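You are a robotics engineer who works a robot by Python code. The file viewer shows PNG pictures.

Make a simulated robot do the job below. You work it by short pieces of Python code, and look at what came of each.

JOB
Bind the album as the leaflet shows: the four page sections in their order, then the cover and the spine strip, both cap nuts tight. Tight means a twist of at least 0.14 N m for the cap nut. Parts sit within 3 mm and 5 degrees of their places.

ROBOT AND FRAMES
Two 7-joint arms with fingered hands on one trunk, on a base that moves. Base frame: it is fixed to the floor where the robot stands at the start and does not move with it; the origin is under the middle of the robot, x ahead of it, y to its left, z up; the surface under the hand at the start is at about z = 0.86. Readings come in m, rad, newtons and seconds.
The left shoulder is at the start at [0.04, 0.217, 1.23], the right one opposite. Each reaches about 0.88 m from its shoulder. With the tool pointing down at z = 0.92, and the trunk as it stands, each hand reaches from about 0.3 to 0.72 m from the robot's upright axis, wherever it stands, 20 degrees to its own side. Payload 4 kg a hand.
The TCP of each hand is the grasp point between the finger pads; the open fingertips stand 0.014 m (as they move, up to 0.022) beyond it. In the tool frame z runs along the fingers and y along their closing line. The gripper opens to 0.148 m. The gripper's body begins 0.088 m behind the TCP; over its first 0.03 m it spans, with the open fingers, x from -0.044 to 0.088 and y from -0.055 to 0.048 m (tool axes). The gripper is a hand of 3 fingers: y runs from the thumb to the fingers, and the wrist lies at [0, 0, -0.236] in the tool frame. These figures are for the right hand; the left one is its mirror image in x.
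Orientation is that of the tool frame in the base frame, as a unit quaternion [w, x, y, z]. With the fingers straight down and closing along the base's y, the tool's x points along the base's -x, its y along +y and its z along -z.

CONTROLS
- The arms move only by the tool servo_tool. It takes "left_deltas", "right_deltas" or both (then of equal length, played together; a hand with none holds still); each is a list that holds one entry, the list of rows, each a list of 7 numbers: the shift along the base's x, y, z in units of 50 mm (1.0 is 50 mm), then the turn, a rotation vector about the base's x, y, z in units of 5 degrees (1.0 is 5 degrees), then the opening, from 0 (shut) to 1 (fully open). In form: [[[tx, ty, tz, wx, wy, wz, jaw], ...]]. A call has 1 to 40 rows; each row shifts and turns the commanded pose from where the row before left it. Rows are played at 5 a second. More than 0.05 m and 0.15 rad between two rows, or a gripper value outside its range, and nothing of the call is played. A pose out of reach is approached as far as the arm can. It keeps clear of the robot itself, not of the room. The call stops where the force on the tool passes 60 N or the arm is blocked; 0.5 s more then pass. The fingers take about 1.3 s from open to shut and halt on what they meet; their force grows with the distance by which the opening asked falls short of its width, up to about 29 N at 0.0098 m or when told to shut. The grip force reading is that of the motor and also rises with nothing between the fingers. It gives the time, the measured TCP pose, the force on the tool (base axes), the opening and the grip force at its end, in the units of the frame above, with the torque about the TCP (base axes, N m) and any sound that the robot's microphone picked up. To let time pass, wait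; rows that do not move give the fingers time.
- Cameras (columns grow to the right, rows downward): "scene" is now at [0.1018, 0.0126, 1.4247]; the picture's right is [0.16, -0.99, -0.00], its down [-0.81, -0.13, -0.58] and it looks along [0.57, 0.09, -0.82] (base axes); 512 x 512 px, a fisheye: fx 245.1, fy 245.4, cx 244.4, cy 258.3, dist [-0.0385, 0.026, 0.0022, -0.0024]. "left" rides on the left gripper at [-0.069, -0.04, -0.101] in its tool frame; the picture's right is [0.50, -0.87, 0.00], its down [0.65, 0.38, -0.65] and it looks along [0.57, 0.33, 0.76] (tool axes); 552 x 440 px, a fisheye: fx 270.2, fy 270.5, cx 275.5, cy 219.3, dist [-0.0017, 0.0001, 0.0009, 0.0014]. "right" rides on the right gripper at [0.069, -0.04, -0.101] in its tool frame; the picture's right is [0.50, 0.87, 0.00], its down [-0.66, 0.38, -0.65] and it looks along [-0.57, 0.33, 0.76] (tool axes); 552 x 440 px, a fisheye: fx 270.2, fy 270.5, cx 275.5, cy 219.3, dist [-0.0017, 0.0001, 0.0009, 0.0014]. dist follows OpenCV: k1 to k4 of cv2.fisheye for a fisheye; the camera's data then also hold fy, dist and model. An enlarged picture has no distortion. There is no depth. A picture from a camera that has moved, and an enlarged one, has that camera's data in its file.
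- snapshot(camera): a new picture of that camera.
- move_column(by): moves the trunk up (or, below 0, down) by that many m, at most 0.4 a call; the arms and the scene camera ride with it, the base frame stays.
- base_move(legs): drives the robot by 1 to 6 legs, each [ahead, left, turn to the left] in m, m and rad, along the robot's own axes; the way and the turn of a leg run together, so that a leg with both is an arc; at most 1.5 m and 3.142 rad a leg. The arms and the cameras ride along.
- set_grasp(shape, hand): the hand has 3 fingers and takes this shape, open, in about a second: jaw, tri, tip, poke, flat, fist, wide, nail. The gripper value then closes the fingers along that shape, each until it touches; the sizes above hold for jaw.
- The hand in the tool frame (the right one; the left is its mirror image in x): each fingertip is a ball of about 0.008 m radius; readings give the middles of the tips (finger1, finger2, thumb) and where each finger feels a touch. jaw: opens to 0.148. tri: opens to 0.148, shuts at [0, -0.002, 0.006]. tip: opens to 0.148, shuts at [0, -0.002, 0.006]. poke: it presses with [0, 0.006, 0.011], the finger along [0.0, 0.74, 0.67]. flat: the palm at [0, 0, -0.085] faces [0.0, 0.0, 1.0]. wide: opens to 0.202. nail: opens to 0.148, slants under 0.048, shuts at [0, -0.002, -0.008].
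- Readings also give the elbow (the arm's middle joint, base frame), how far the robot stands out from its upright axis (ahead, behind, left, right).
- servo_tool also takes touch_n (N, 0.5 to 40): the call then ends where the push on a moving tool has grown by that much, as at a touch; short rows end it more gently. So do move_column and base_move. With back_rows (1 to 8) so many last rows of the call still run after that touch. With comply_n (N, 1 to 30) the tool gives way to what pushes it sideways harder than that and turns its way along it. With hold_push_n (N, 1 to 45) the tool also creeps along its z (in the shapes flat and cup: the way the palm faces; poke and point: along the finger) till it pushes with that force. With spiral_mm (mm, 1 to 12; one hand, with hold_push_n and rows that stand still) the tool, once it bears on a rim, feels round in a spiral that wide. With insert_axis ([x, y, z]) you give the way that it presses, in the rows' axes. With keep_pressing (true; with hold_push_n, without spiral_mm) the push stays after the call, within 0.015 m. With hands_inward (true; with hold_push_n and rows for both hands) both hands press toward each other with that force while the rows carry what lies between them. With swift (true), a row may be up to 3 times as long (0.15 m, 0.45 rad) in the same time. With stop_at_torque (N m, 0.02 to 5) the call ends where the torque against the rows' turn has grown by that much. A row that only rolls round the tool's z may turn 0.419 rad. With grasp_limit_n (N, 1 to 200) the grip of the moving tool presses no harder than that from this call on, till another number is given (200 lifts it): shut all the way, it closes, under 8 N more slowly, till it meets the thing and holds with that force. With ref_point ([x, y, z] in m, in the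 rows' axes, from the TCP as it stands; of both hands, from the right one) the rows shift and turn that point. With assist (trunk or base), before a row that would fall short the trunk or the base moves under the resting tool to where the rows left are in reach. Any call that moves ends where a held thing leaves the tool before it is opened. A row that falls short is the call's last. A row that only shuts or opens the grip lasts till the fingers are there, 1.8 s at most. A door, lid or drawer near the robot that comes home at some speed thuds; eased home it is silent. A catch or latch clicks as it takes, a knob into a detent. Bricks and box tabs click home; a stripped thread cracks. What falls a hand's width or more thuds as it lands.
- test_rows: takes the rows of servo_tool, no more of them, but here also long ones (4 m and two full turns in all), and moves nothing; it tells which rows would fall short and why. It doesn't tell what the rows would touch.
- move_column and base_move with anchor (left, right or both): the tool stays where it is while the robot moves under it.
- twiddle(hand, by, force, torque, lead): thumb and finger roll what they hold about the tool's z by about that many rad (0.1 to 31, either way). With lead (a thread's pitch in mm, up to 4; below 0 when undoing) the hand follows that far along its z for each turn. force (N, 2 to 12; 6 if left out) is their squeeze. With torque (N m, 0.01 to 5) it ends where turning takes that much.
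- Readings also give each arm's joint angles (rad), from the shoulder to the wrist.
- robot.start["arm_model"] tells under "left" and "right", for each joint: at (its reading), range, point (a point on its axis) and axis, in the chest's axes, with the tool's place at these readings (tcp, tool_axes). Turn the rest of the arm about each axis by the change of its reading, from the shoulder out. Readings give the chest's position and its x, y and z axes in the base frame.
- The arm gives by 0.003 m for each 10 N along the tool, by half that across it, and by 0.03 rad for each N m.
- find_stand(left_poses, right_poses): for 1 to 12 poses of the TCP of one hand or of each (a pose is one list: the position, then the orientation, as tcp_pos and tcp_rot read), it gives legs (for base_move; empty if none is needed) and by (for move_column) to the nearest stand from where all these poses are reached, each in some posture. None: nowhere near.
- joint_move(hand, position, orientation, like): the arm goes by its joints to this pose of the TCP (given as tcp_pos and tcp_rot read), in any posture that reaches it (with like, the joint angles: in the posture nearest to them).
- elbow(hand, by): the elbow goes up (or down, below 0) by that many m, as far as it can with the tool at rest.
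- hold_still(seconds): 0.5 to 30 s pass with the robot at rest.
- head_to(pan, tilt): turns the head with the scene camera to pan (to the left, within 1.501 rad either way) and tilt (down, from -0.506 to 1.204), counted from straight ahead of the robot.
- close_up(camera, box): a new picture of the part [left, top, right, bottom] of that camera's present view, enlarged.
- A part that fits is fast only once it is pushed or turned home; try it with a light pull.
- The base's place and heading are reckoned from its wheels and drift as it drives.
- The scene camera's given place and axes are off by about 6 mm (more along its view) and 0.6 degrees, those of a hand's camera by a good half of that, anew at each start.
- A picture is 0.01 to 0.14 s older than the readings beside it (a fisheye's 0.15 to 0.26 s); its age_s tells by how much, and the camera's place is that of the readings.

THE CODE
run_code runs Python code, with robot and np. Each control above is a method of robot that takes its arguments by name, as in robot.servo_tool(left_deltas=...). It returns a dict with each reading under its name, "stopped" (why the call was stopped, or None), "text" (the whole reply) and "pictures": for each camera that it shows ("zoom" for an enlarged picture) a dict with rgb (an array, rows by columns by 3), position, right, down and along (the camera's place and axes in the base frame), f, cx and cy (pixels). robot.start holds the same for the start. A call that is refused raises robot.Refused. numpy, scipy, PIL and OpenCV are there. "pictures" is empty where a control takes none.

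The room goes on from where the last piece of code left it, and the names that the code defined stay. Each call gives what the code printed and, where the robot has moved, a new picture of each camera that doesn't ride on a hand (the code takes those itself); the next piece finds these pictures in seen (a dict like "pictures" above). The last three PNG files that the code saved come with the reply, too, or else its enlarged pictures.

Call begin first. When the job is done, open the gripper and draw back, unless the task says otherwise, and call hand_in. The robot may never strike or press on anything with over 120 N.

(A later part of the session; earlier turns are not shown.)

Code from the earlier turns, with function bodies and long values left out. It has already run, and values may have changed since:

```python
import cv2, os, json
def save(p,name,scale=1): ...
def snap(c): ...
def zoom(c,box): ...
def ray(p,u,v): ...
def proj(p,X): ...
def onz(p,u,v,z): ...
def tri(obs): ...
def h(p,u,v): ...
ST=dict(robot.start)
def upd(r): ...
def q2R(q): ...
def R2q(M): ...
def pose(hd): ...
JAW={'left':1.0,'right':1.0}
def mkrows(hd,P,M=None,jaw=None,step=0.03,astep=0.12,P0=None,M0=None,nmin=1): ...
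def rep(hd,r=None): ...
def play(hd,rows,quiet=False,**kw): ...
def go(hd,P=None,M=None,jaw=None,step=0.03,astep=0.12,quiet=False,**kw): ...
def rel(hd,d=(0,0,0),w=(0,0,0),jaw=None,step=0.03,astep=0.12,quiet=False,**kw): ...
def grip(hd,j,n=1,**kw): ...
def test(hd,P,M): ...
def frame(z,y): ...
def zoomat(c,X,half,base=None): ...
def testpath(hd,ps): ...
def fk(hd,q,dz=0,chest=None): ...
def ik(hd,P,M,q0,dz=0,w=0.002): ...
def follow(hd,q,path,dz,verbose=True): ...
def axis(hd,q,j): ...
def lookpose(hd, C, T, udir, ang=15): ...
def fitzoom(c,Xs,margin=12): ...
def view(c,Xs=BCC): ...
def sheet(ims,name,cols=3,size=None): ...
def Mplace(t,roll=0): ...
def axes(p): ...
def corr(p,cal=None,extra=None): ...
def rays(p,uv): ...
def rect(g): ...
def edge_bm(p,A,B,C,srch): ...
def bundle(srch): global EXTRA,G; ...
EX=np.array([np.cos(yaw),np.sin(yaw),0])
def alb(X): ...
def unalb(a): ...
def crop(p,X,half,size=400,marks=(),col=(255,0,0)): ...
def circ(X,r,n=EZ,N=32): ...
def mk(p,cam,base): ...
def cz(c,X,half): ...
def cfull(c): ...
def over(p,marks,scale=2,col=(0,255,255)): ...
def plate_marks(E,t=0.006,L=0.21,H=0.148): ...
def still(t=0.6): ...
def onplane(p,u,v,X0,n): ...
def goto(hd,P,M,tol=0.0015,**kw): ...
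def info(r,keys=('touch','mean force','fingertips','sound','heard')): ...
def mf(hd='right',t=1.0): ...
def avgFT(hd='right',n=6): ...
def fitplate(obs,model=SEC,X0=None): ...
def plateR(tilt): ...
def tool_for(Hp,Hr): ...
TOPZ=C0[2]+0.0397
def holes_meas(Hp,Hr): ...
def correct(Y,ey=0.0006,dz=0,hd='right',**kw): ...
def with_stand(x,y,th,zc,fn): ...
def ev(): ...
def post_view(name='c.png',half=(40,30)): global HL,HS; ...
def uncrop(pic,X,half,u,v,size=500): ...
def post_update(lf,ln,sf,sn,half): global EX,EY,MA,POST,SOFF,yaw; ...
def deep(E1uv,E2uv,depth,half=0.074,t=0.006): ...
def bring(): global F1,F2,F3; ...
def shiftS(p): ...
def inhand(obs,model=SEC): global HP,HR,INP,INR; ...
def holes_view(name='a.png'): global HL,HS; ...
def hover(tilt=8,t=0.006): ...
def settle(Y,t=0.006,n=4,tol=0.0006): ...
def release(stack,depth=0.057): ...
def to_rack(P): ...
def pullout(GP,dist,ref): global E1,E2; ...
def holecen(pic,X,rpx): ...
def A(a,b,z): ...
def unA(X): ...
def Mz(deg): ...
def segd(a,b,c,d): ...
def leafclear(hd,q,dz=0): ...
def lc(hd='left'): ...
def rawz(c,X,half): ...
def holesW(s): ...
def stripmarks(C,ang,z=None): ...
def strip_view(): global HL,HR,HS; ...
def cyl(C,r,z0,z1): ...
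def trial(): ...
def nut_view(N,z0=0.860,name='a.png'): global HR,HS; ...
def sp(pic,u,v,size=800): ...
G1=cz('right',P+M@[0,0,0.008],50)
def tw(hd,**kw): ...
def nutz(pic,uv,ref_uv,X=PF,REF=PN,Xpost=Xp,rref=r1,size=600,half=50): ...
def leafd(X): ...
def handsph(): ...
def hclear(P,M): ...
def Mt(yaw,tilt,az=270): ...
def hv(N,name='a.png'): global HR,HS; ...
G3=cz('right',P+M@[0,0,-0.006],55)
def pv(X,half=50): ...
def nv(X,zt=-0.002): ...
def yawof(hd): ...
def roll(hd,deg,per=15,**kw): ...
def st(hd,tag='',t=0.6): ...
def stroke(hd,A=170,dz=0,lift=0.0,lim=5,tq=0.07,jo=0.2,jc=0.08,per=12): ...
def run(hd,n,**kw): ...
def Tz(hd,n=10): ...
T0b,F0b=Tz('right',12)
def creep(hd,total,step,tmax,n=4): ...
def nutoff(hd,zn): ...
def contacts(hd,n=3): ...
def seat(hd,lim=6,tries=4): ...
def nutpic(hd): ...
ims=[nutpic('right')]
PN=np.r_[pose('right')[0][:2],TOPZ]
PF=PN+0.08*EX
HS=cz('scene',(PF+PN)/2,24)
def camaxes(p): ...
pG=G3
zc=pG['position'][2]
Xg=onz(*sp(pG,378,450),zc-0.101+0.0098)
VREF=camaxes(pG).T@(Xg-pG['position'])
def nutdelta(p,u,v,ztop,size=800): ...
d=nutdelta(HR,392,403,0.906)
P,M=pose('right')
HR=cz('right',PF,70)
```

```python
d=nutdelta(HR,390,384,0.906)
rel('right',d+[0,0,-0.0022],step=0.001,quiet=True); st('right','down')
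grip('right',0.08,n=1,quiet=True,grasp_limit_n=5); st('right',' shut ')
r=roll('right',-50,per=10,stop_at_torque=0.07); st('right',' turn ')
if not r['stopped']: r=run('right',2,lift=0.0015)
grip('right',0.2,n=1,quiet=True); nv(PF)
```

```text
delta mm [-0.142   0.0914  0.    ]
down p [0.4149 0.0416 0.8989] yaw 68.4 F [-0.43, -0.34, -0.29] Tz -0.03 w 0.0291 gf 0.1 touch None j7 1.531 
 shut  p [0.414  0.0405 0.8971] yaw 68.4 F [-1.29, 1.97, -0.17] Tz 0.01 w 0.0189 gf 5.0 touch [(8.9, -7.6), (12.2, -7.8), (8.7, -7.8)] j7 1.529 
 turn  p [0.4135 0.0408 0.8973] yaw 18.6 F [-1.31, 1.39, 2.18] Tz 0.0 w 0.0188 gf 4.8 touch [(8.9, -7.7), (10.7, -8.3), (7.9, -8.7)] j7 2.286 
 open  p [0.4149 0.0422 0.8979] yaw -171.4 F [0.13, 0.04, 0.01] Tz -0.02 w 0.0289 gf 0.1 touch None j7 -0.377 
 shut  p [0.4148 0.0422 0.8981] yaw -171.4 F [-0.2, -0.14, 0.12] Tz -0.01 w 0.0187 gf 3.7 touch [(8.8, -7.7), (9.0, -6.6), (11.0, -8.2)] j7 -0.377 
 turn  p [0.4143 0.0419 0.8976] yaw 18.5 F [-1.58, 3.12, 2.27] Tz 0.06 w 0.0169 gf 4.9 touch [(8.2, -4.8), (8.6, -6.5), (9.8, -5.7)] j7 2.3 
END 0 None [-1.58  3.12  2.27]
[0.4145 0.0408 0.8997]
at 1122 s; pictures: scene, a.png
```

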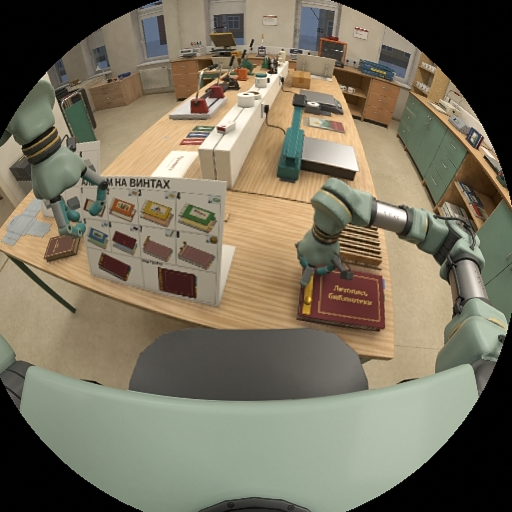

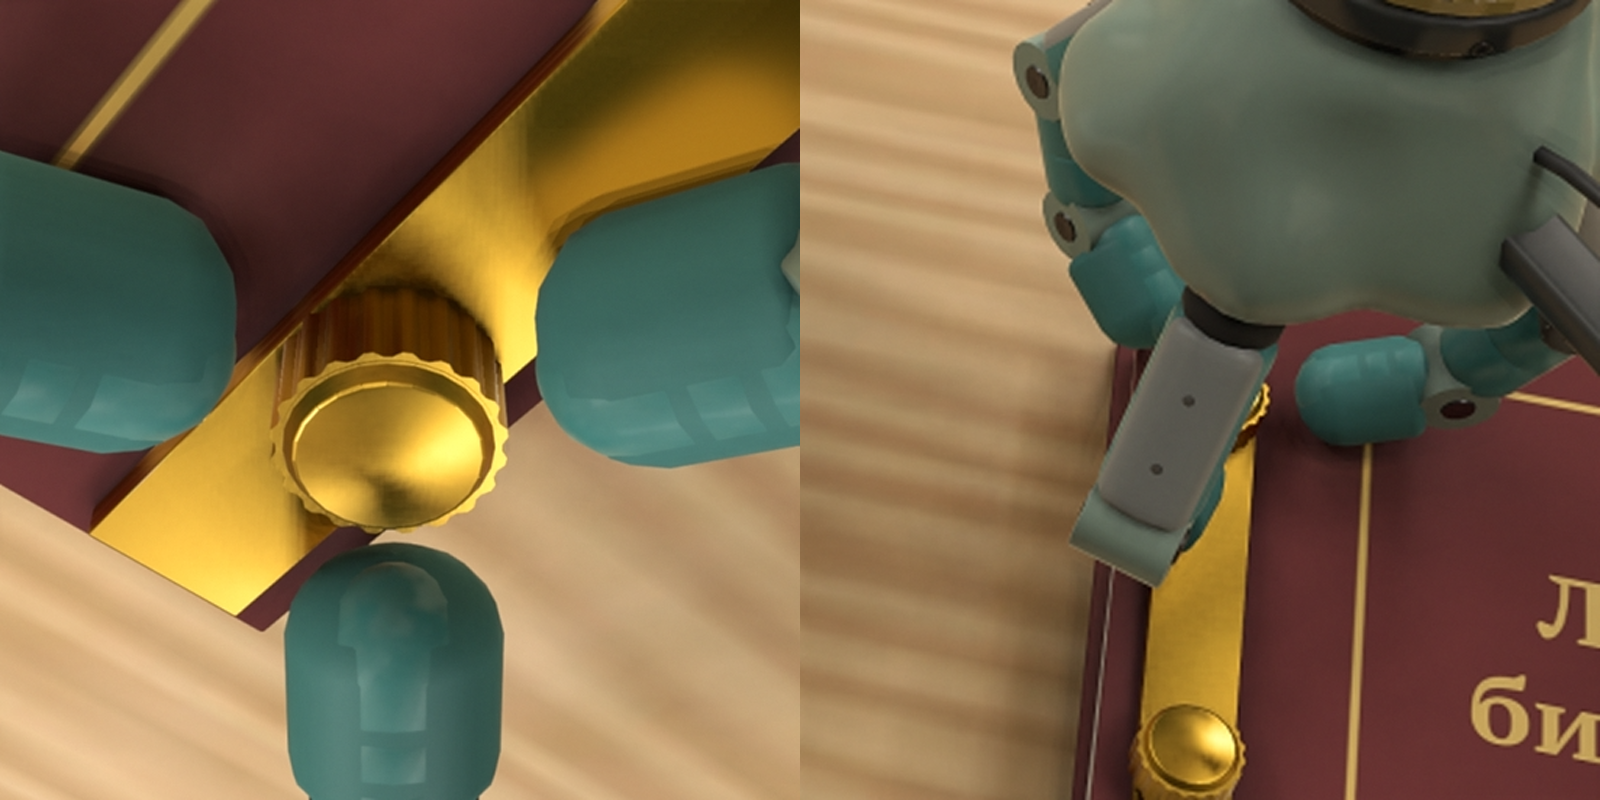

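```python
PF=np.r_[pose('right')[0][:2],TOPZ]
rel('right',(0,0,0.06),step=0.015,quiet=True); roll('right',70,per=20)
r=upd(robot.set_grasp(shape='tip',hand='right')); JAW['right']=1.0
grip('right',0.2,n=2,quiet=True)
P,M=pose('right'); rel('right',(0,0,0.917-P[2]),step=0.008,touch_n=2); st('right','down')
HR=cz('right',PF,70); save(cv2.resize(HR['rgb'],(800,800),interpolation=cv2.INTER_CUBIC),'a.png')
pG=G1; zc=pG['position'][2]; Xg=onz(*sp(pG,278,323,600),zc-0.101-0.0063); VREFT=camaxes(pG).T@(Xg-pG['position']); VREFN=VREF; print(VREFT)
```

```text
right t=1129.8 p [0.4145 0.0395 0.9182] z [-0.0042  0.0043 -1.    ] y [-0.9996  0.0283  0.0043] F [0.1, 0.6, 0.3] T [0.03, 0.01, -0.05] w 0.0292 gf 0.1 
down p [0.4144 0.0395 0.9183] yaw 88.4 F [-0.07, -0.01, 0.16] Tz -0.02 w 0.0292 gf 0.0 touch None j7 1.197 
[-0.0011 -0.0091  0.1336]
at 1130 s; pictures: scene, a.png
```

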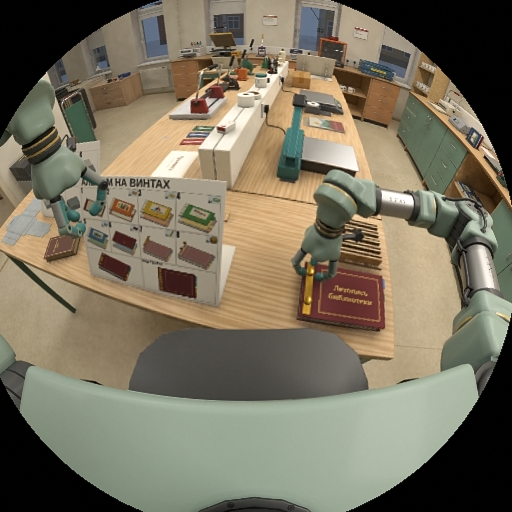

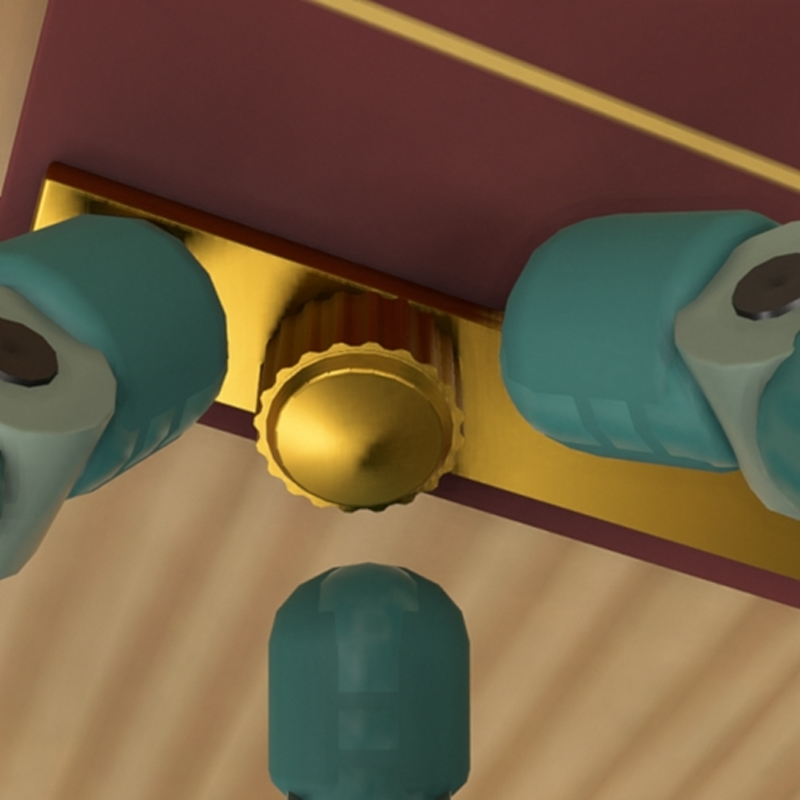

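```python
VREF=VREFT
d=nutdelta(HR,361,427,0.9045)
rel('right',d+[0,0,-0.004],jaw=0.18,step=0.002,quiet=True); st('right','down')
r=rel('right',(0,0,-0.006),step=0.0005,touch_n=1.2); st('right','touch')
grip('right',0.05,n=1,quiet=True,grasp_limit_n=6); print(contacts('right')); st('right','shut'); print(ST['right_fingertips'])
ims=[nutpic('right')]; sheet(ims,'a.png',1,700)
```

```text
delta mm [-1.1671  2.3345  0.    ]
down p [0.4137 0.0432 0.9136] yaw 88.4 F [0.25, 0.46, 0.06] Tz -0.01 w 0.0272 gf 0.0 touch None j7 1.208 
right t=1134.1 p [0.4138 0.042  0.9121] z [-0.0042  0.0043 -1.    ] y [-0.9996  0.0283  0.0043] F [0.3, 0.1, 1.1] T [0.01, -0.05, 0.01] w 0.0269 gf 0.1 STOP:stopped in row 8 (right hand): the force on the tool changed by as much as was asked; the commanded pose now lies on the row's line, as far along as the tool got
    right_touch: [-, -, [-0.0001, -0.0231, 0.0148]]
touch p [0.4138 0.042  0.9121] yaw 88.4 F [-0.09, -0.14, 0.17] Tz 0.01 w 0.0269 gf 0.0 touch [None, None, (23.2, 15.4)] j7 1.206 
(array([ 9.7798,  7.0821, 12.1222]), array([5.9, 6.3, 8.2]))
shut p [0.4133 0.0421 0.9123] yaw 88.4 F [1.87, 0.31, 0.56] Tz -0.02 w 0.0147 gf 4.4 touch [(9.4, 5.6), (6.1, 6.5), (11.8, 8.5)] j7 1.21 
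[[0.0129, 0.0074, 0.0066], [-0.0108, 0.0068, 0.0048], [-0.0001, -0.0162, 0.0064]]
at 1138 s; pictures: scene, a.png
```

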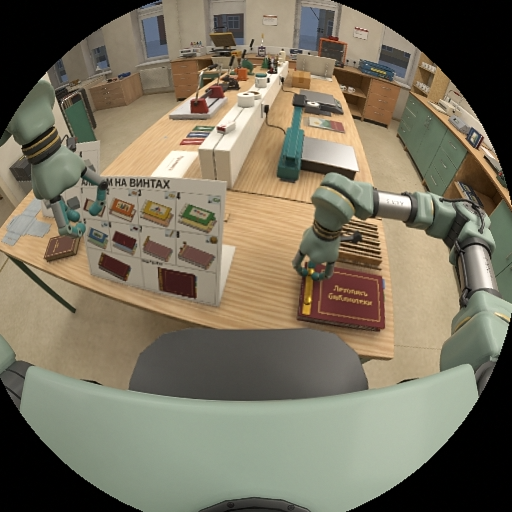

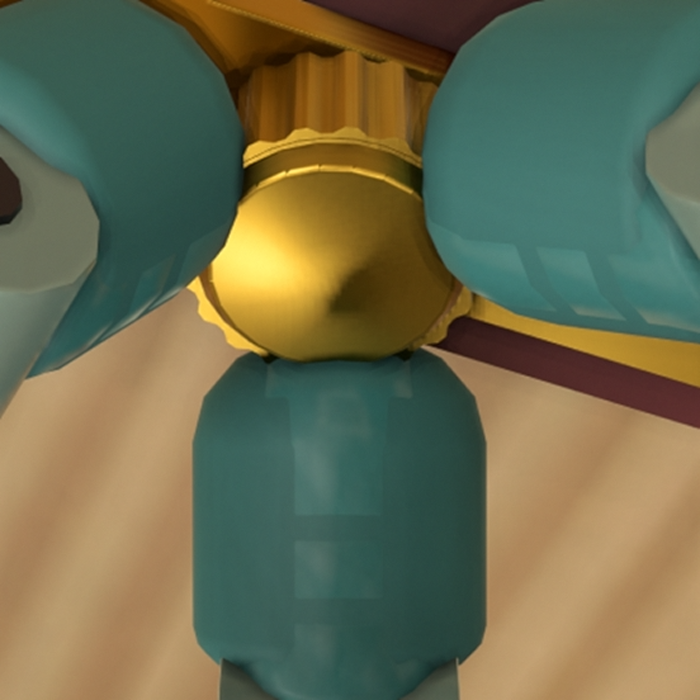

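```python
def cvec(hd,n=4):
    C=[]
    for i in range(n):
        r=upd(robot.hold_still(seconds=0.5)); tc=r.get(hd+'_touch')
        if tc is not None and all(c is not None for c in tc): C.append(tc)
    if not C: print('no 3 contacts',tc); return None,None
    m=np.mean(C,0); A=np.c_[2*m[:,:2],np.ones(3)]; s=np.linalg.solve(A,(m[:,:2]**2).sum(1)); c=s[:2]; R=np.sqrt(s[2]+c@c)
    d=pose(hd)[1]@np.r_[c,0]; d[2]=0
    print('  centre tool',(c*1e3).round(1),'R %.1f'%(R*1e3),'z',(m[:,2]*1e3).round(1),'base',(d*1e3).round(1),'F',ST[hd+'_mean force'],'gf',ST[hd+'_finger_force'],'p',pose(hd)[0].round(4))
    return d,m
d,m=cvec('right')
grip('right',0.17,n=1,quiet=True); rel('right',(0,0,0.002),quiet=True); rel('right',np.array([0.0017,-0.0010,0]),quiet=True); rel('right',(0,0,-0.002),step=0.001,quiet=True); st('right','open')
grip('right',0.02,n=1,quiet=True,grasp_limit_n=6); d,m=cvec('right')
```

```text
centre tool [ 1.8 -1.7] R 9.6 z [5.4 5.8 6.5] base [ 1.7 -1.8  0. ] F [0.72, -0.27, 0.04] gf 4.3 p [0.4119 0.0429 0.9112]
open p [0.4149 0.0423 0.9119] yaw 88.4 F [0.38, 0.06, 0.24] Tz 0.01 w 0.0252 gf 0.0 touch None j7 1.201 
  centre tool [0.4 0. ] R 9.8 z [6.4 6.1 5.9] base [-0.  -0.4  0. ] F [-1.2, -0.07, -0.12] gf 4.6 p [0.4146 0.0423 0.9117]
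at 1147 s; pictures: scene
```

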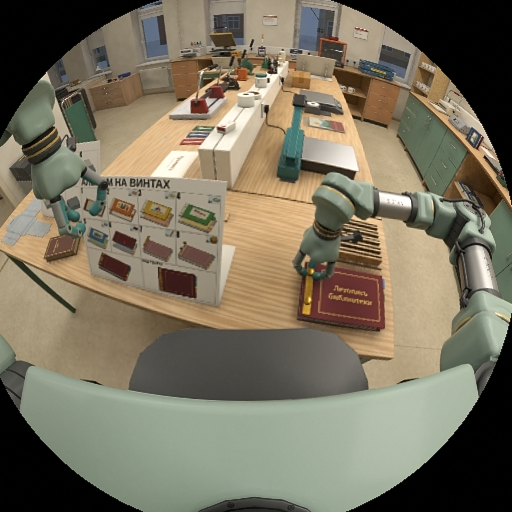

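```python
def nutpic(hd):
    r=robot.close_up(camera=hd,box=[230,148,322,240]); return r['pictures']['zoom']['rgb']
grip('right',0.0,n=3,quiet=True,grasp_limit_n=16); d,m=cvec('right',3); print(ST['right_fingertips'])
ims=[nutpic('right')]
for k in range(5):
    t=creep('right',6,6,0.2,n=3); ims.append(nutpic('right'))
    if t>0.17: break
sheet(ims,'a.png',3,552)
```

```text
centre tool [ 0.7 -0.1] R 9.6 z [7.1 5.7 5.3] base [ 0.1 -0.7  0. ] F [-1.24, -0.19, -0.4] gf 11.3 p [0.4146 0.0423 0.9117]
[[0.0144, 0.0068, 0.0061], [-0.0122, 0.0067, 0.0048], [-0.0006, -0.0151, 0.0059]]
  turned 6 yaw 82.6 Tz -0.007 F [-0.4 -0.9  0.3] w 0.0155 gf 11.0 [(9.8, 6.7), (9.6, 4.6), (10.4, 4.8)]  
  turned 6 yaw 76.8 Tz -0.011 F [ 0.3 -1.2  0.5] w 0.0156 gf 10.7 [(10.8, 6.7), (8.9, 4.9), (9.7, 5.0)]  
  turned 6 yaw 70.6 Tz 0.029 F [ 0.4 -1.   1. ] w 0.0155 gf 11.6 [(10.3, 7.4), (8.3, 5.1), (9.9, 5.6)]  
  turned 6 yaw 64.8 Tz 0.013 F [ 0.5 -2.4  0.3] w 0.0158 gf 16.7 [(10.1, 6.8), (9.0, 5.3), (10.5, 5.0)]  
  turned 6 yaw 58.6 Tz 0.009 F [ 0.7 -1.4  1.2] w 0.0161 gf 11.2 [(11.2, 7.2), (8.7, 4.0), (10.0, 5.5)]
at 1162 s; pictures: scene, a.png
```

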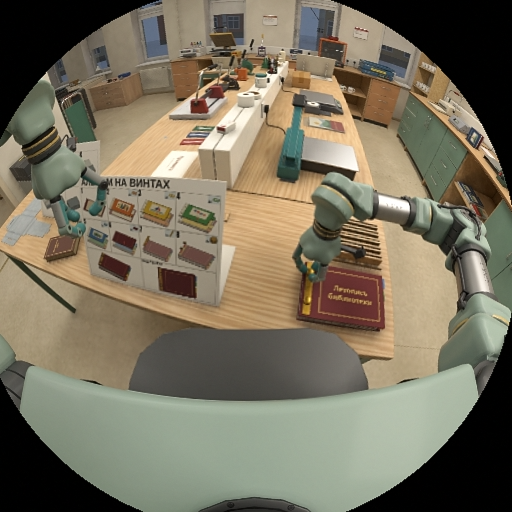

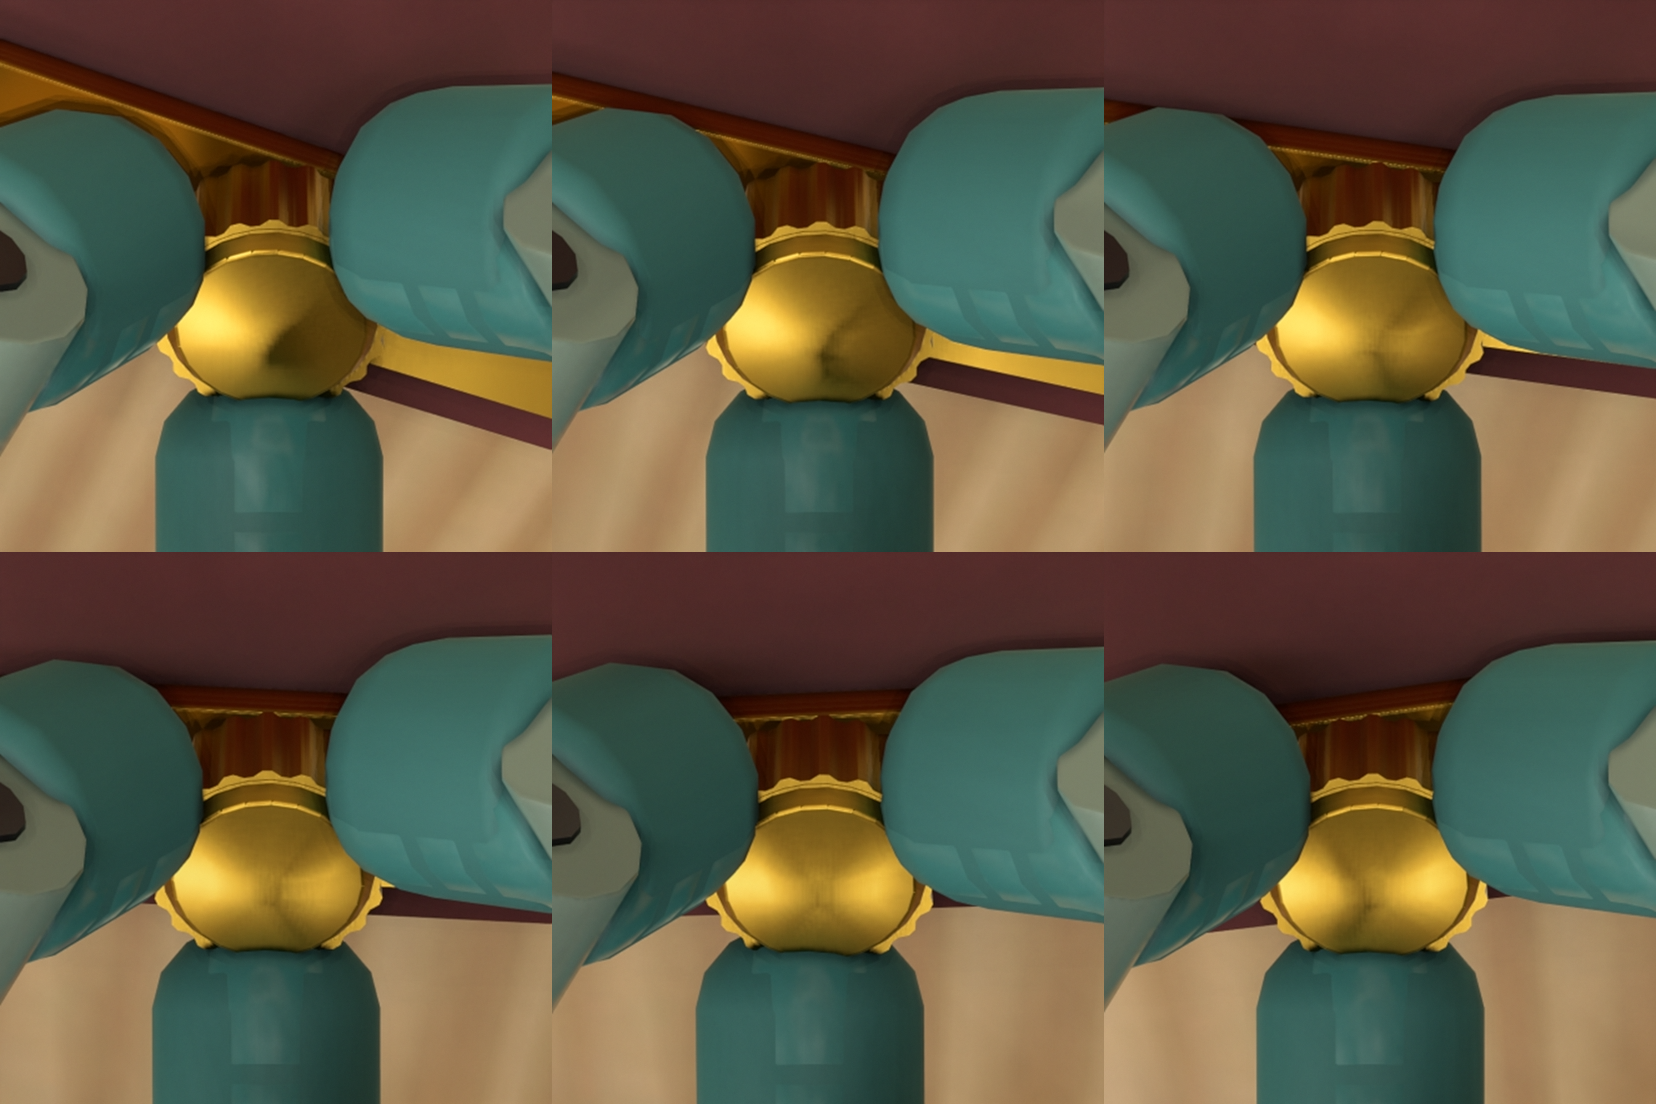

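```python
r=roll('right',-40,per=6,stop_at_torque=0.08); st('right',' turn '); T,F=Tz('right',3); print(T,F)
def stroke2(hd,A=150,lim=10,tq=0.08,dz=0.0,shift=None):
    grip(hd,0.17,n=1,quiet=True); rel(hd,(0,0,0.003),quiet=True)
    roll(hd,A,per=20)
    if shift is not None: rel(hd,shift,quiet=True)
    rel(hd,(0,0,-0.003+dz),step=0.001,quiet=True); st(hd,' open ')
    grip(hd,0.02,n=1,quiet=True,grasp_limit_n=lim); d,m=cvec(hd,2)
    r=roll(hd,-A,per=7,stop_at_torque=tq); info(r,('sound','heard','click')); st(hd,' turn '); T,F=Tz(hd,3); print('   Tz %.3f'%T[2],F.round(1))
    return r
if not r['stopped']: r=stroke2('right')
sheet([nutpic('right'),cz('scene',(PF+PN)/2,24)],'a.png',2,600)
```

```text
turn  p [0.4147 0.0425 0.9114] yaw 18.6 F [0.69, -1.75, 0.27] Tz 0.02 w 0.0162 gf 13.6 touch [(9.8, 6.0), (9.4, 6.5), (10.0, 5.6)] j7 2.276 
[-0.0133 -0.0167  0.03  ] [ 0.31   -1.4633  0.8933]
 open  p [0.4145 0.0424 0.91  ] yaw 168.4 F [-0.12, 0.06, 0.44] Tz -0.02 w 0.0246 gf 0.1 touch None j7 -0.079 
  centre tool [-0.5  0.1] R 9.8 z [5.3 4.8 6.3] base [-0.5 -0.   0. ] F [0.94, 0.66, -0.05] gf 10.3 p [0.4146 0.0425 0.9097]
 turn  p [0.4155 0.0417 0.9134] yaw 18.4 F [0.09, -1.73, 5.39] Tz 0.0 w 0.0132 gf 9.8 touch [(10.4, 12.1), (9.1, 11.9), (8.4, 7.4)] j7 2.267 
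   Tz 0.030 [ 0.3 -1.9  5.5]
at 1181 s; pictures: scene, a.png
```

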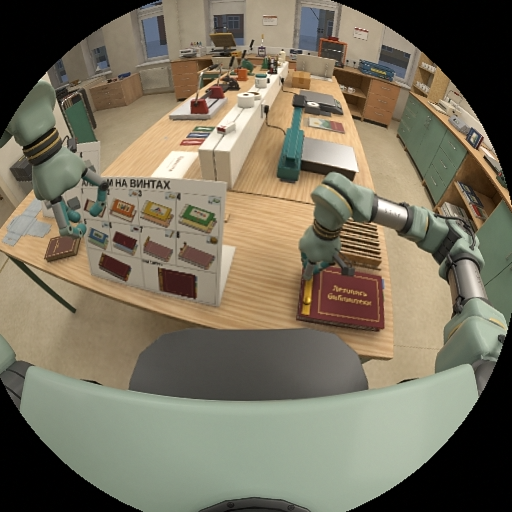

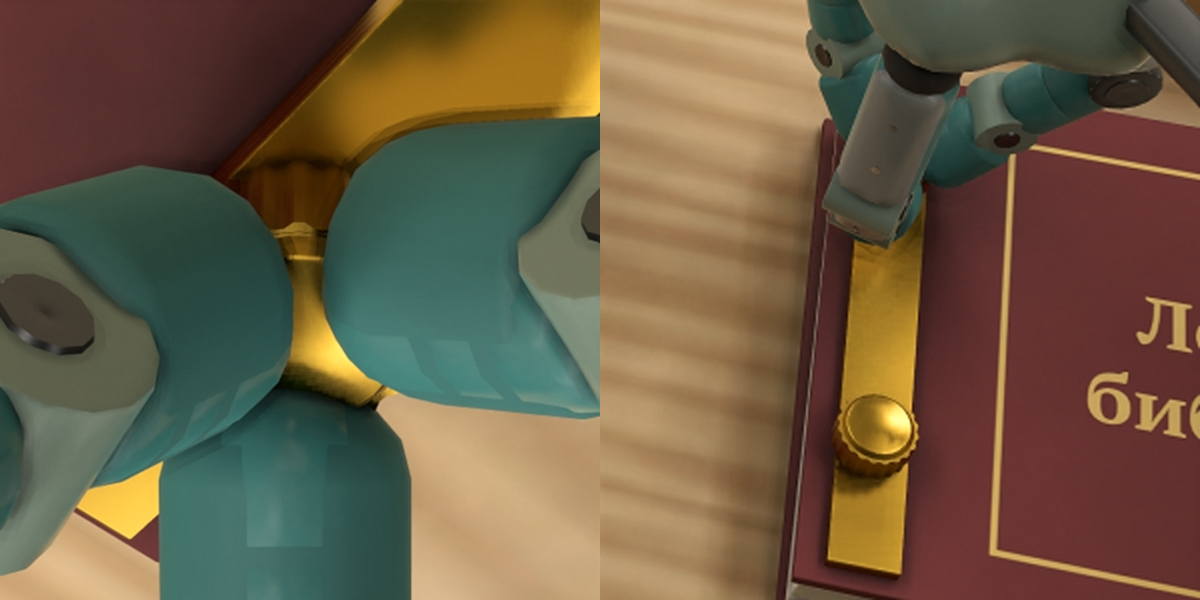

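```python
rel('right',(0,0,0.002),jaw=0.17,quiet=True); rel('right',(0,0,0.018),jaw=0.23,step=0.006,quiet=True); st('right','up')
def M2(yaw,t=10): return Mt(yaw,t,az=210+yaw)
def bvec(hd='right'):
    M=pose(hd)[1]; b=M@np.array([0.866,-0.5,0]); b[2]=0; return b/np.linalg.norm(b)
PF=np.array([0.4146,0.0424,TOPZ]); PN=np.array([0.3348,0.0335,TOPZ]); ya=np.degrees(np.arctan2(*(PF-PN)[[1,0]])); print('album yaw',ya)
Y0=150+ya; B0=np.array([np.cos(np.radians(ya)),np.sin(np.radians(ya)),0]); OFF=0.008
testpath('right',[(np.r_[(PF-OFF*B0)[:2],0.93],M2(Y0)),(np.r_[(PF-OFF*B0)[:2],0.905],M2(Y0+25))])
r=go('right',np.r_[(PF-OFF*B0)[:2],0.93],M2(Y0),astep=0.14); r=rel('right',(0,0,-0.012),step=0.003,touch_n=2); st('right','down')
HR=cz('right',PF,70); HS=cz('scene',PF,16)
sheet([over(HR,cyl(PF,0.0097,0.896,0.905)),HS],'a.png',2,800)
```

```text
up p [0.4143 0.0426 0.9307] yaw 18.4 F [0.04, 0.04, -0.22] Tz 0.01 w 0.0333 gf 0.0 touch None j7 2.26 
album yaw 6.363831868146927
9 every row is in reach
right fingertips at the last pose, as now bent (base frame): [[0.427, 0.028, 0.897], [0.386, 0.028, 0.904], [0.405, 0.065, 0.897]]
right t=1187.5 p [0.4064 0.0402 0.9315] z [-0.176  -0.0246 -0.9841] y [-0.3891 -0.9165  0.0925] F [-0.6, 0.2, 0.2] T [-0.01, -0.04, 0.0] w 0.0333 gf 0.0 
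right t=1188.8 p [0.4077 0.0409 0.9185] z [-0.176  -0.0246 -0.9841] y [-0.3891 -0.9165  0.0925] F [0.2, 0.2, 0.4] T [-0.01, -0.01, 0.05] w 0.0333 gf 0.1 
down p [0.4076 0.0408 0.9186] yaw 157.0 F [-0.23, 0.26, 0.11] Tz 0.02 w 0.0333 gf 0.2 touch None j7 -0.086
at 1189 s; pictures: scene, a.png
```

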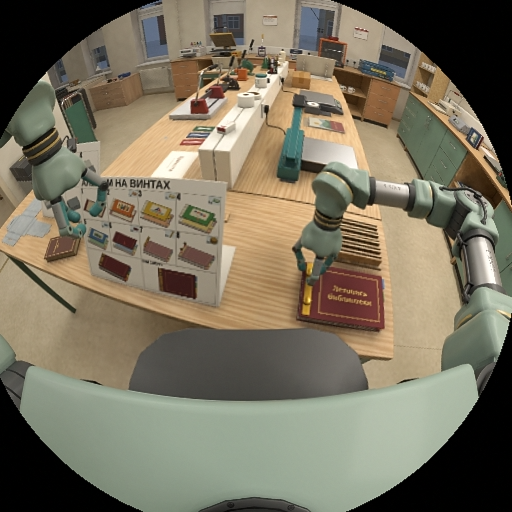

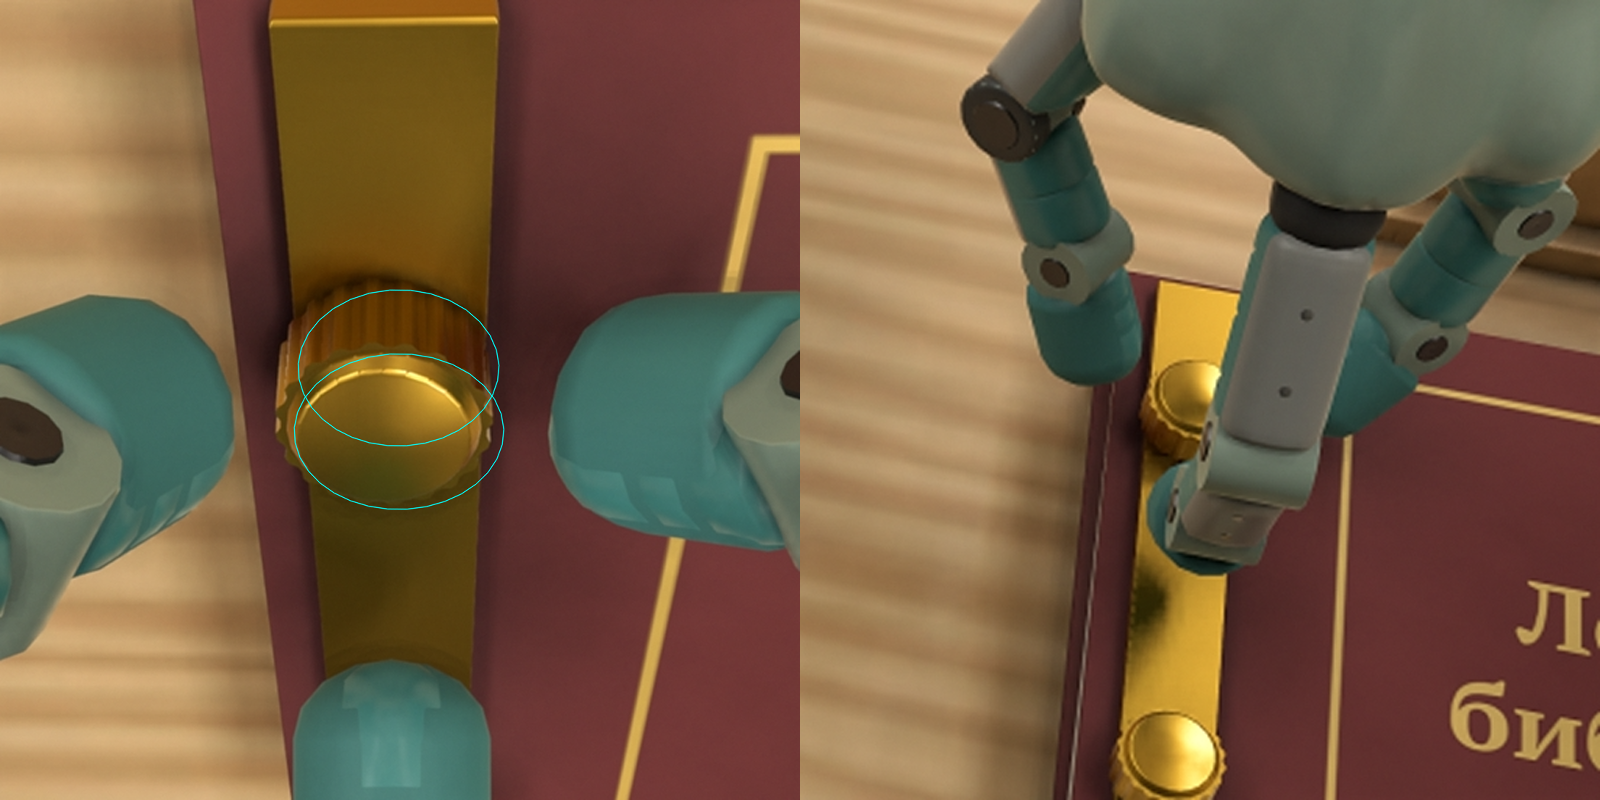

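```python
EYn=np.array([-B0[1],B0[0],0])
r=rel('right',0.0007*EYn+[0,0,-0.004],jaw=0.21,step=0.002,touch_n=2)
r=rel('right',(0,0,-0.008),step=0.0005,touch_n=1.3); st('right','touch')
rel('right',(0,0,0.0005),quiet=True)
def tch(hd,n=3):
    C=[];F=[]
    for i in range(n):
        r=upd(robot.hold_still(seconds=0.5)); tc=r.get(hd+'_touch') or [None]*3
        C.append([[np.nan]*3 if c is None else c for c in tc]); F.append(ST[hd+'_mean force'])
    import warnings
    with warnings.catch_warnings():
        warnings.simplefilter('ignore'); m=np.nanmean(np.array(C,float),0)
    P,M=pose(hd); print('   contacts tool',(m*1e3).round(1).tolist(),'z',(P[2]+m@M[2]).round(4),'F',np.mean(F,0).round(1),'gf',ST[hd+'_finger_force'],'tips',(np.array(ST[hd+'_fingertips'])*1e3).round(1).tolist())
    return m
grip('right',0.13,n=1,quiet=True,grasp_limit_n=6); m=tch('right')
sheet([nutpic('right'),cz('scene',PF,16)],'a.png',2,700)
```

```text
right t=1190.3 p [0.4075 0.0425 0.915 ] z [-0.176  -0.0246 -0.9841] y [-0.3891 -0.9165  0.0925] F [0.0, 0.4, -0.2] T [0.0, 0.0, -0.03] w 0.0304 gf 0.2 
right t=1193.7 p [0.4077 0.0414 0.9091] z [-0.176  -0.0246 -0.9841] y [-0.3891 -0.9165  0.0925] F [-0.1, -1.0, 1.3] T [-0.02, -0.01, 0.0] w 0.0305 gf 0.1 STOP:stopped in row 15 (right hand): the force on the tool changed by as much as was asked; the commanded pose now lies on the row's line, as far along as the tool got
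    right_touch: [[0.0214, 0.0074, 0.0153], -, -]
touch p [0.4076 0.0419 0.9094] yaw 157.0 F [-0.44, 0.06, 1.08] Tz -0.03 w 0.0304 gf 0.1 touch [(23.5, 14.5), None, None] j7 -0.08 
   contacts tool [[12.1, 4.0, 5.6], [nan, nan, nan], [2.6, -12.2, 6.1]] z [0.9027    nan 0.9022] F [1.4 0.7 0.1] gf 1.9 tips [[15.7, 9.9, 5.8], [-10.3, 5.7, 4.4], [-0.3, -18.0, 5.8]]
at 1197 s; pictures: scene, a.png
```

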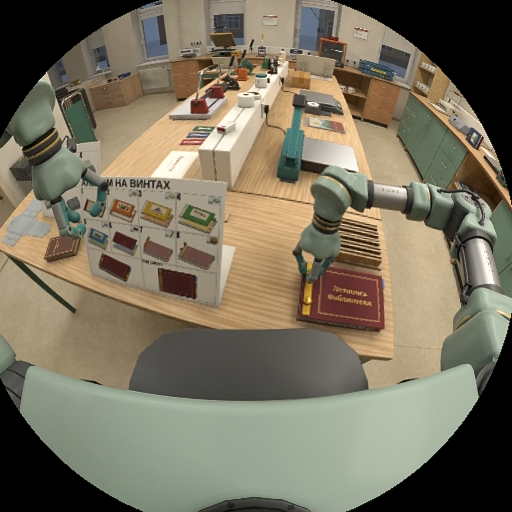

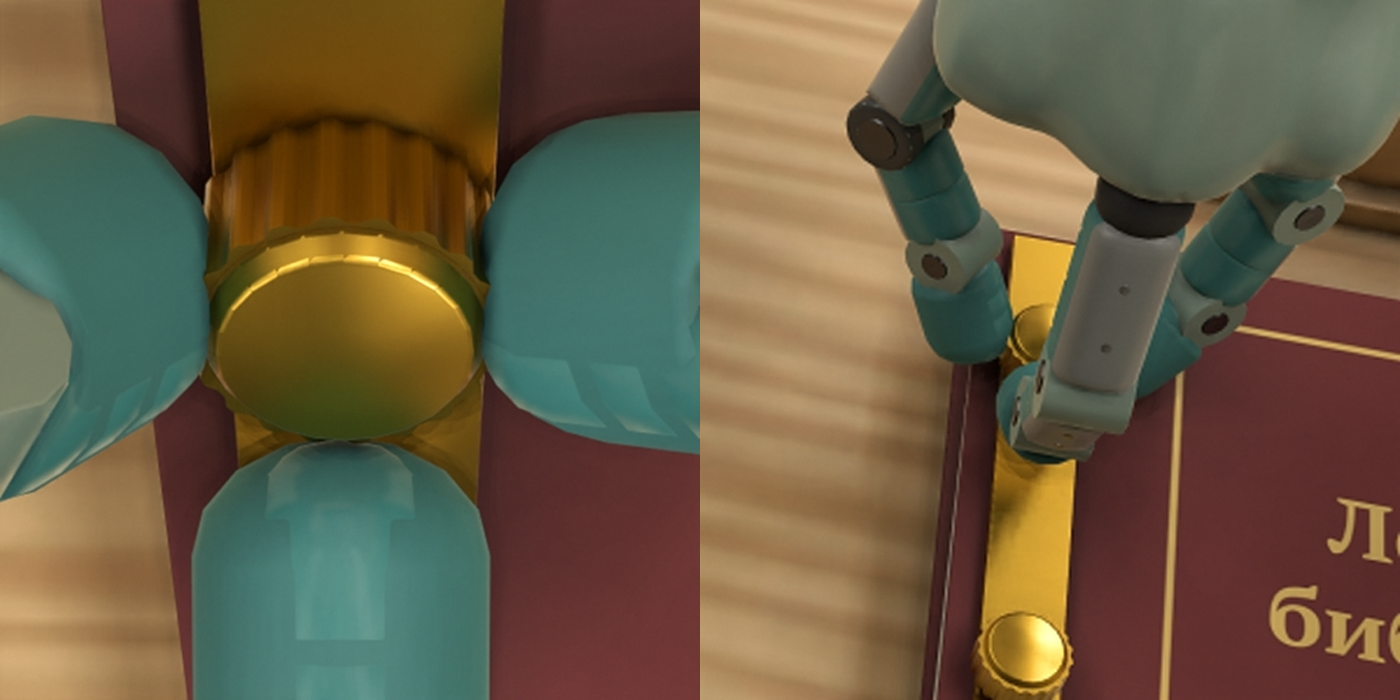

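```python
NT=np.array([0.0074,-0.0041,0.0058])
def refp(hd='right'):
    v=pose(hd)[1]@NT; return [float(v[0]),float(v[1]),0.0]
def turn2(deg,per=4,hd='right',**kw):
    n=int(np.ceil(abs(deg)/per)); return play(hd,[[0,0,0,0,0,deg/n/5,float(JAW[hd])]]*n,quiet=True,ref_point=refp(hd),**kw)
def Tn(n=3,hd='right'):
    T,F=Tz(hd,n); v=np.array(refp(hd)); return T[2]-T0b[2]-np.cross(v,F)[2],F
def step2(deg,tq=0.25,n=3):
    r=turn2(-deg,per=2,stop_at_torque=tq); t0=ST['right_wrist_torque'][2]; t,F=Tn(n); tc=r.get('right_touch')
    print('  yaw %.1f'%yawof('right'),'T0 %.2f Tn %.3f'%(t0,t),'F',F.round(1),'gf',ST['right_finger_force'],None if tc is None else [None if c is None else (np.array(c)*1e3).round(1).tolist() for c in tc],r['stopped'] or '',[l for l in r['text'].split('\n') if 'sound' in l or 'heard' in l] or '')
    return r,t
grip('right',0.19,n=1,quiet=True); rel('right',0.0004*B0,quiet=True); r=turn2(18); st('right','back')
grip('right',0.10,n=1,quiet=True,grasp_limit_n=8); m=tch('right')
grip('right',0.03,n=2,quiet=True,grasp_limit_n=20); m=tch('right')
ims=[nutpic('right')]
for k in range(5):
    r,t=step2(7); ims.append(nutpic('right'))
    if t>0.17 or r['stopped']: break
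sheet(ims,'a.png',3,552)
```

```text
back p [0.4083 0.0391 0.9102] yaw 175.0 F [-0.4, 0.05, 0.35] Tz -0.01 w 0.0294 gf 0.0 touch None j7 -0.368 
   contacts tool [[12.4, 3.7, 5.2], [nan, nan, nan], [2.9, -12.9, 6.0]] z [0.9032    nan 0.9024] F [ 0.8  0.8 -0.2] gf 3.5 tips [[15.9, 8.3, 5.1], [-11.8, 7.7, 4.3], [0.3, -17.7, 6.2]]
   contacts tool [[10.8, 4.8, 5.4], [-0.9, 0.6, 4.1], [2.3, -11.8, 5.2]] z [0.9037 0.9064 0.9037] F [-0.9  0.3  0.1] gf 20.0 tips [[13.5, 9.1, 4.5], [-4.1, 1.4, 0.5], [0.1, -16.1, 4.4]]
  yaw 167.9 T0 0.00 Tn -0.007 F [-0.5 -1.6  0.8] gf 19.8 [[11.7, 3.8, 4.9], [-1.5, 0.1, 4.5], [1.6, -11.7, 5.0]]  
  yaw 160.9 T0 0.00 Tn 0.023 F [ 0.1 -0.   0.8] gf 20.1 [[12.0, 4.6, 4.5], [-0.9, -0.2, 4.3], [2.1, -12.9, 5.5]]  
  yaw 154.3 T0 -0.01 Tn 0.020 F [ 0.5 -1.   0.5] gf 19.7 [[12.7, 4.2, 5.3], [-1.6, -0.1, 6.2], [1.9, -12.2, 5.6]]  
  yaw 147.1 T0 0.05 Tn -0.002 F [ 0.6 -0.7  0.5] gf 19.4 [[12.5, 4.2, 4.2], [-2.7, 0.8, 6.3], [2.0, -11.6, 5.0]]  
  yaw 140.0 T0 0.00 Tn 0.009 F [ 0.4 -1.1  0.7] gf 20.0 [[12.6, 4.0, 5.0], [-2.3, 1.3, 5.0], [2.0, -11.5, 5.1]]
at 1221 s; pictures: scene, a.png
```

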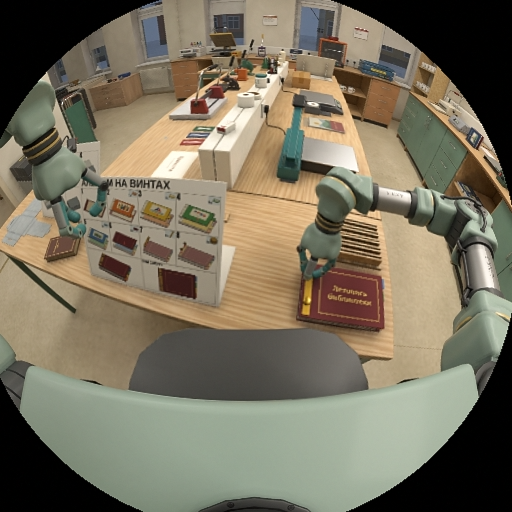

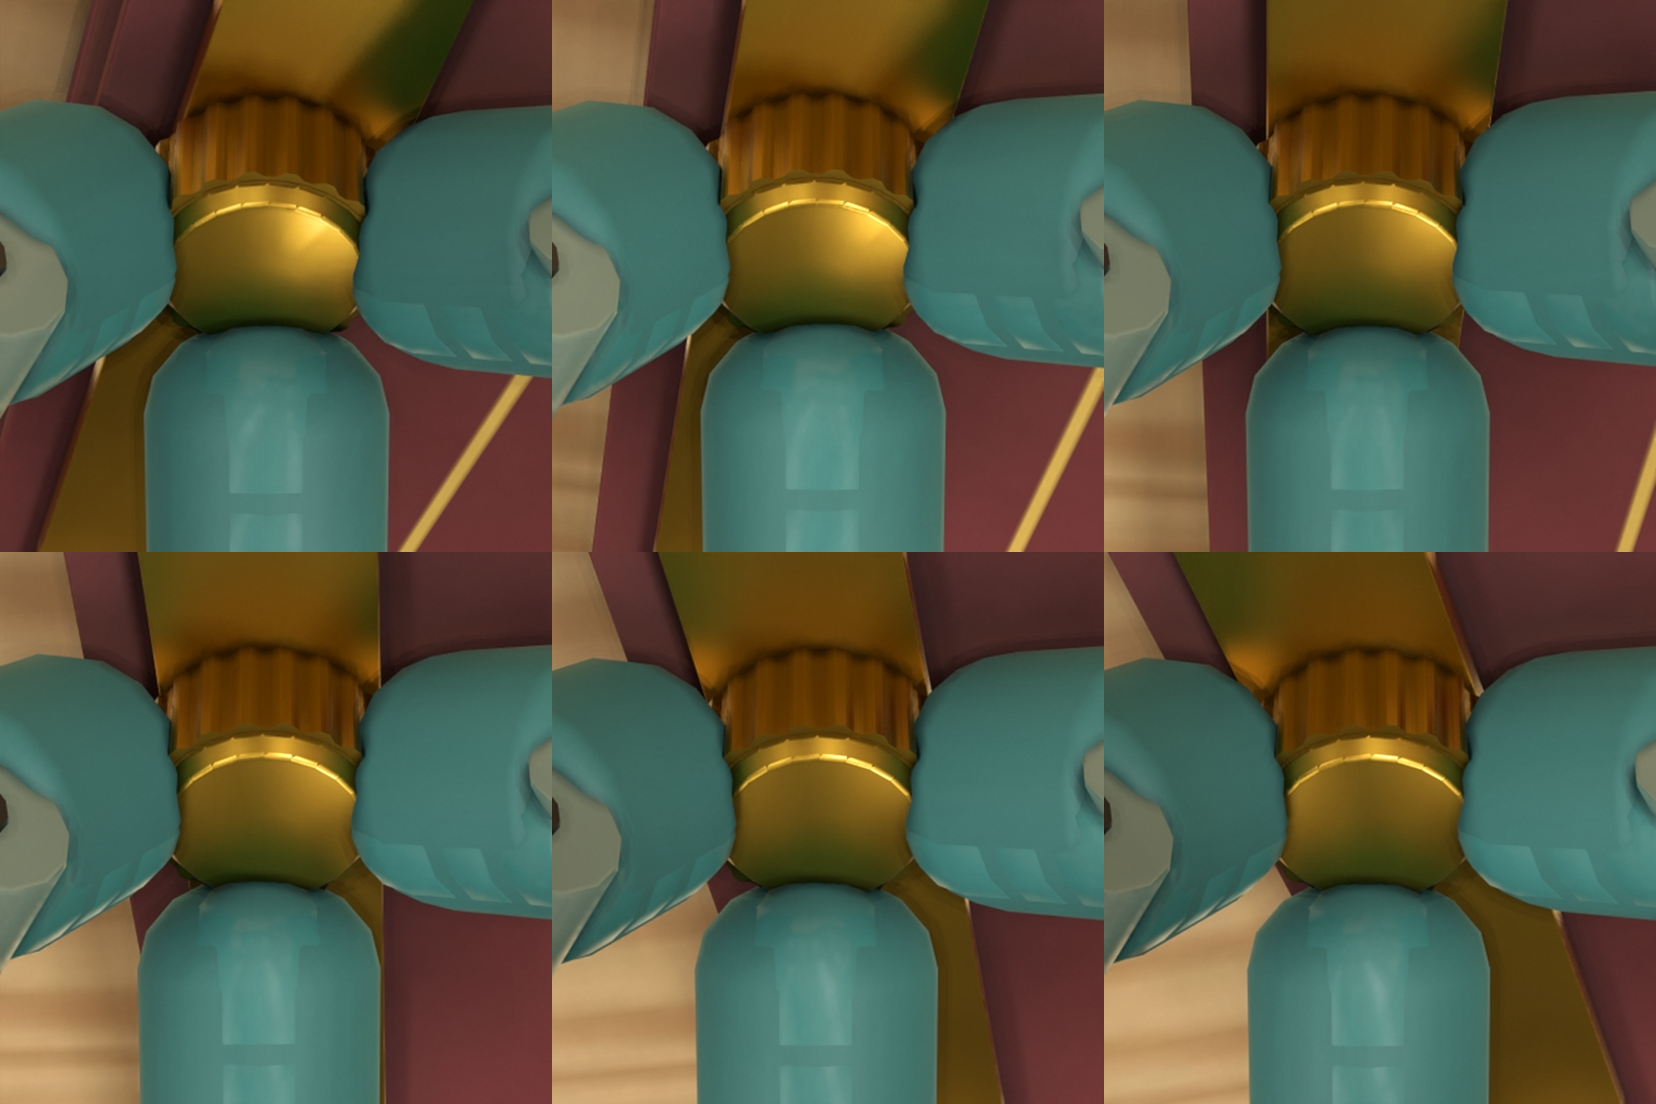

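```python
YA=float(Y0)
def stroke3(lim=14,tq=0.07,A=44):
    grip('right',0.19,n=1,quiet=True)
    y=yawof('right')%360; turn2((YA+A/2)-y,per=7)
    grip('right',0.03,n=1,quiet=True,grasp_limit_n=lim); 
    r=turn2(-A,per=3,stop_at_torque=tq); t0=ST['right_wrist_torque'][2]; t,F=Tn(2); tc=r.get('right_touch')
    print('  yaw %.1f'%yawof('right'),pose('right')[0].round(4),'T0 %.2f Tn %.3f'%(t0,t),'F',F.round(1),'gf',ST['right_finger_force'],None if tc is None else [None if c is None else (np.array(c)*1e3).round(1).tolist() for c in tc],r['stopped'] or '',[l for l in r['text'].split('\n') if 'sound' in l or 'heard' in l] or '')
    return r,t,F
ims=[]
for k in range(6):
    r,t,F=stroke3(); ims.append(nutpic('right'))
    if r['stopped'] or t>0.05 or np.linalg.norm(F)>3: break
sheet(ims,'a.png',3,552)
```

```text
yaw 134.6 [0.407  0.0457 0.91  ] T0 0.01 Tn 0.029 F [-2.2 -1.2  0.8] gf 14.0 [[10.9, 3.4, 4.2], [-1.0, 0.2, 4.3], [3.3, -12.8, 5.2]]  
  yaw 134.3 [0.4062 0.0461 0.9108] T0 0.04 Tn 0.005 F [-1.8  2.1  0.7] gf 4.0 None  
  yaw 134.8 [0.4058 0.0442 0.9105] T0 0.06 Tn 0.030 F [-3.1  1.1  2.5] gf 0.2 [[7.9, -0.8, 14.1], None, [5.3, -9.1, 5.8]]
at 1247 s; pictures: scene, a.png
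```

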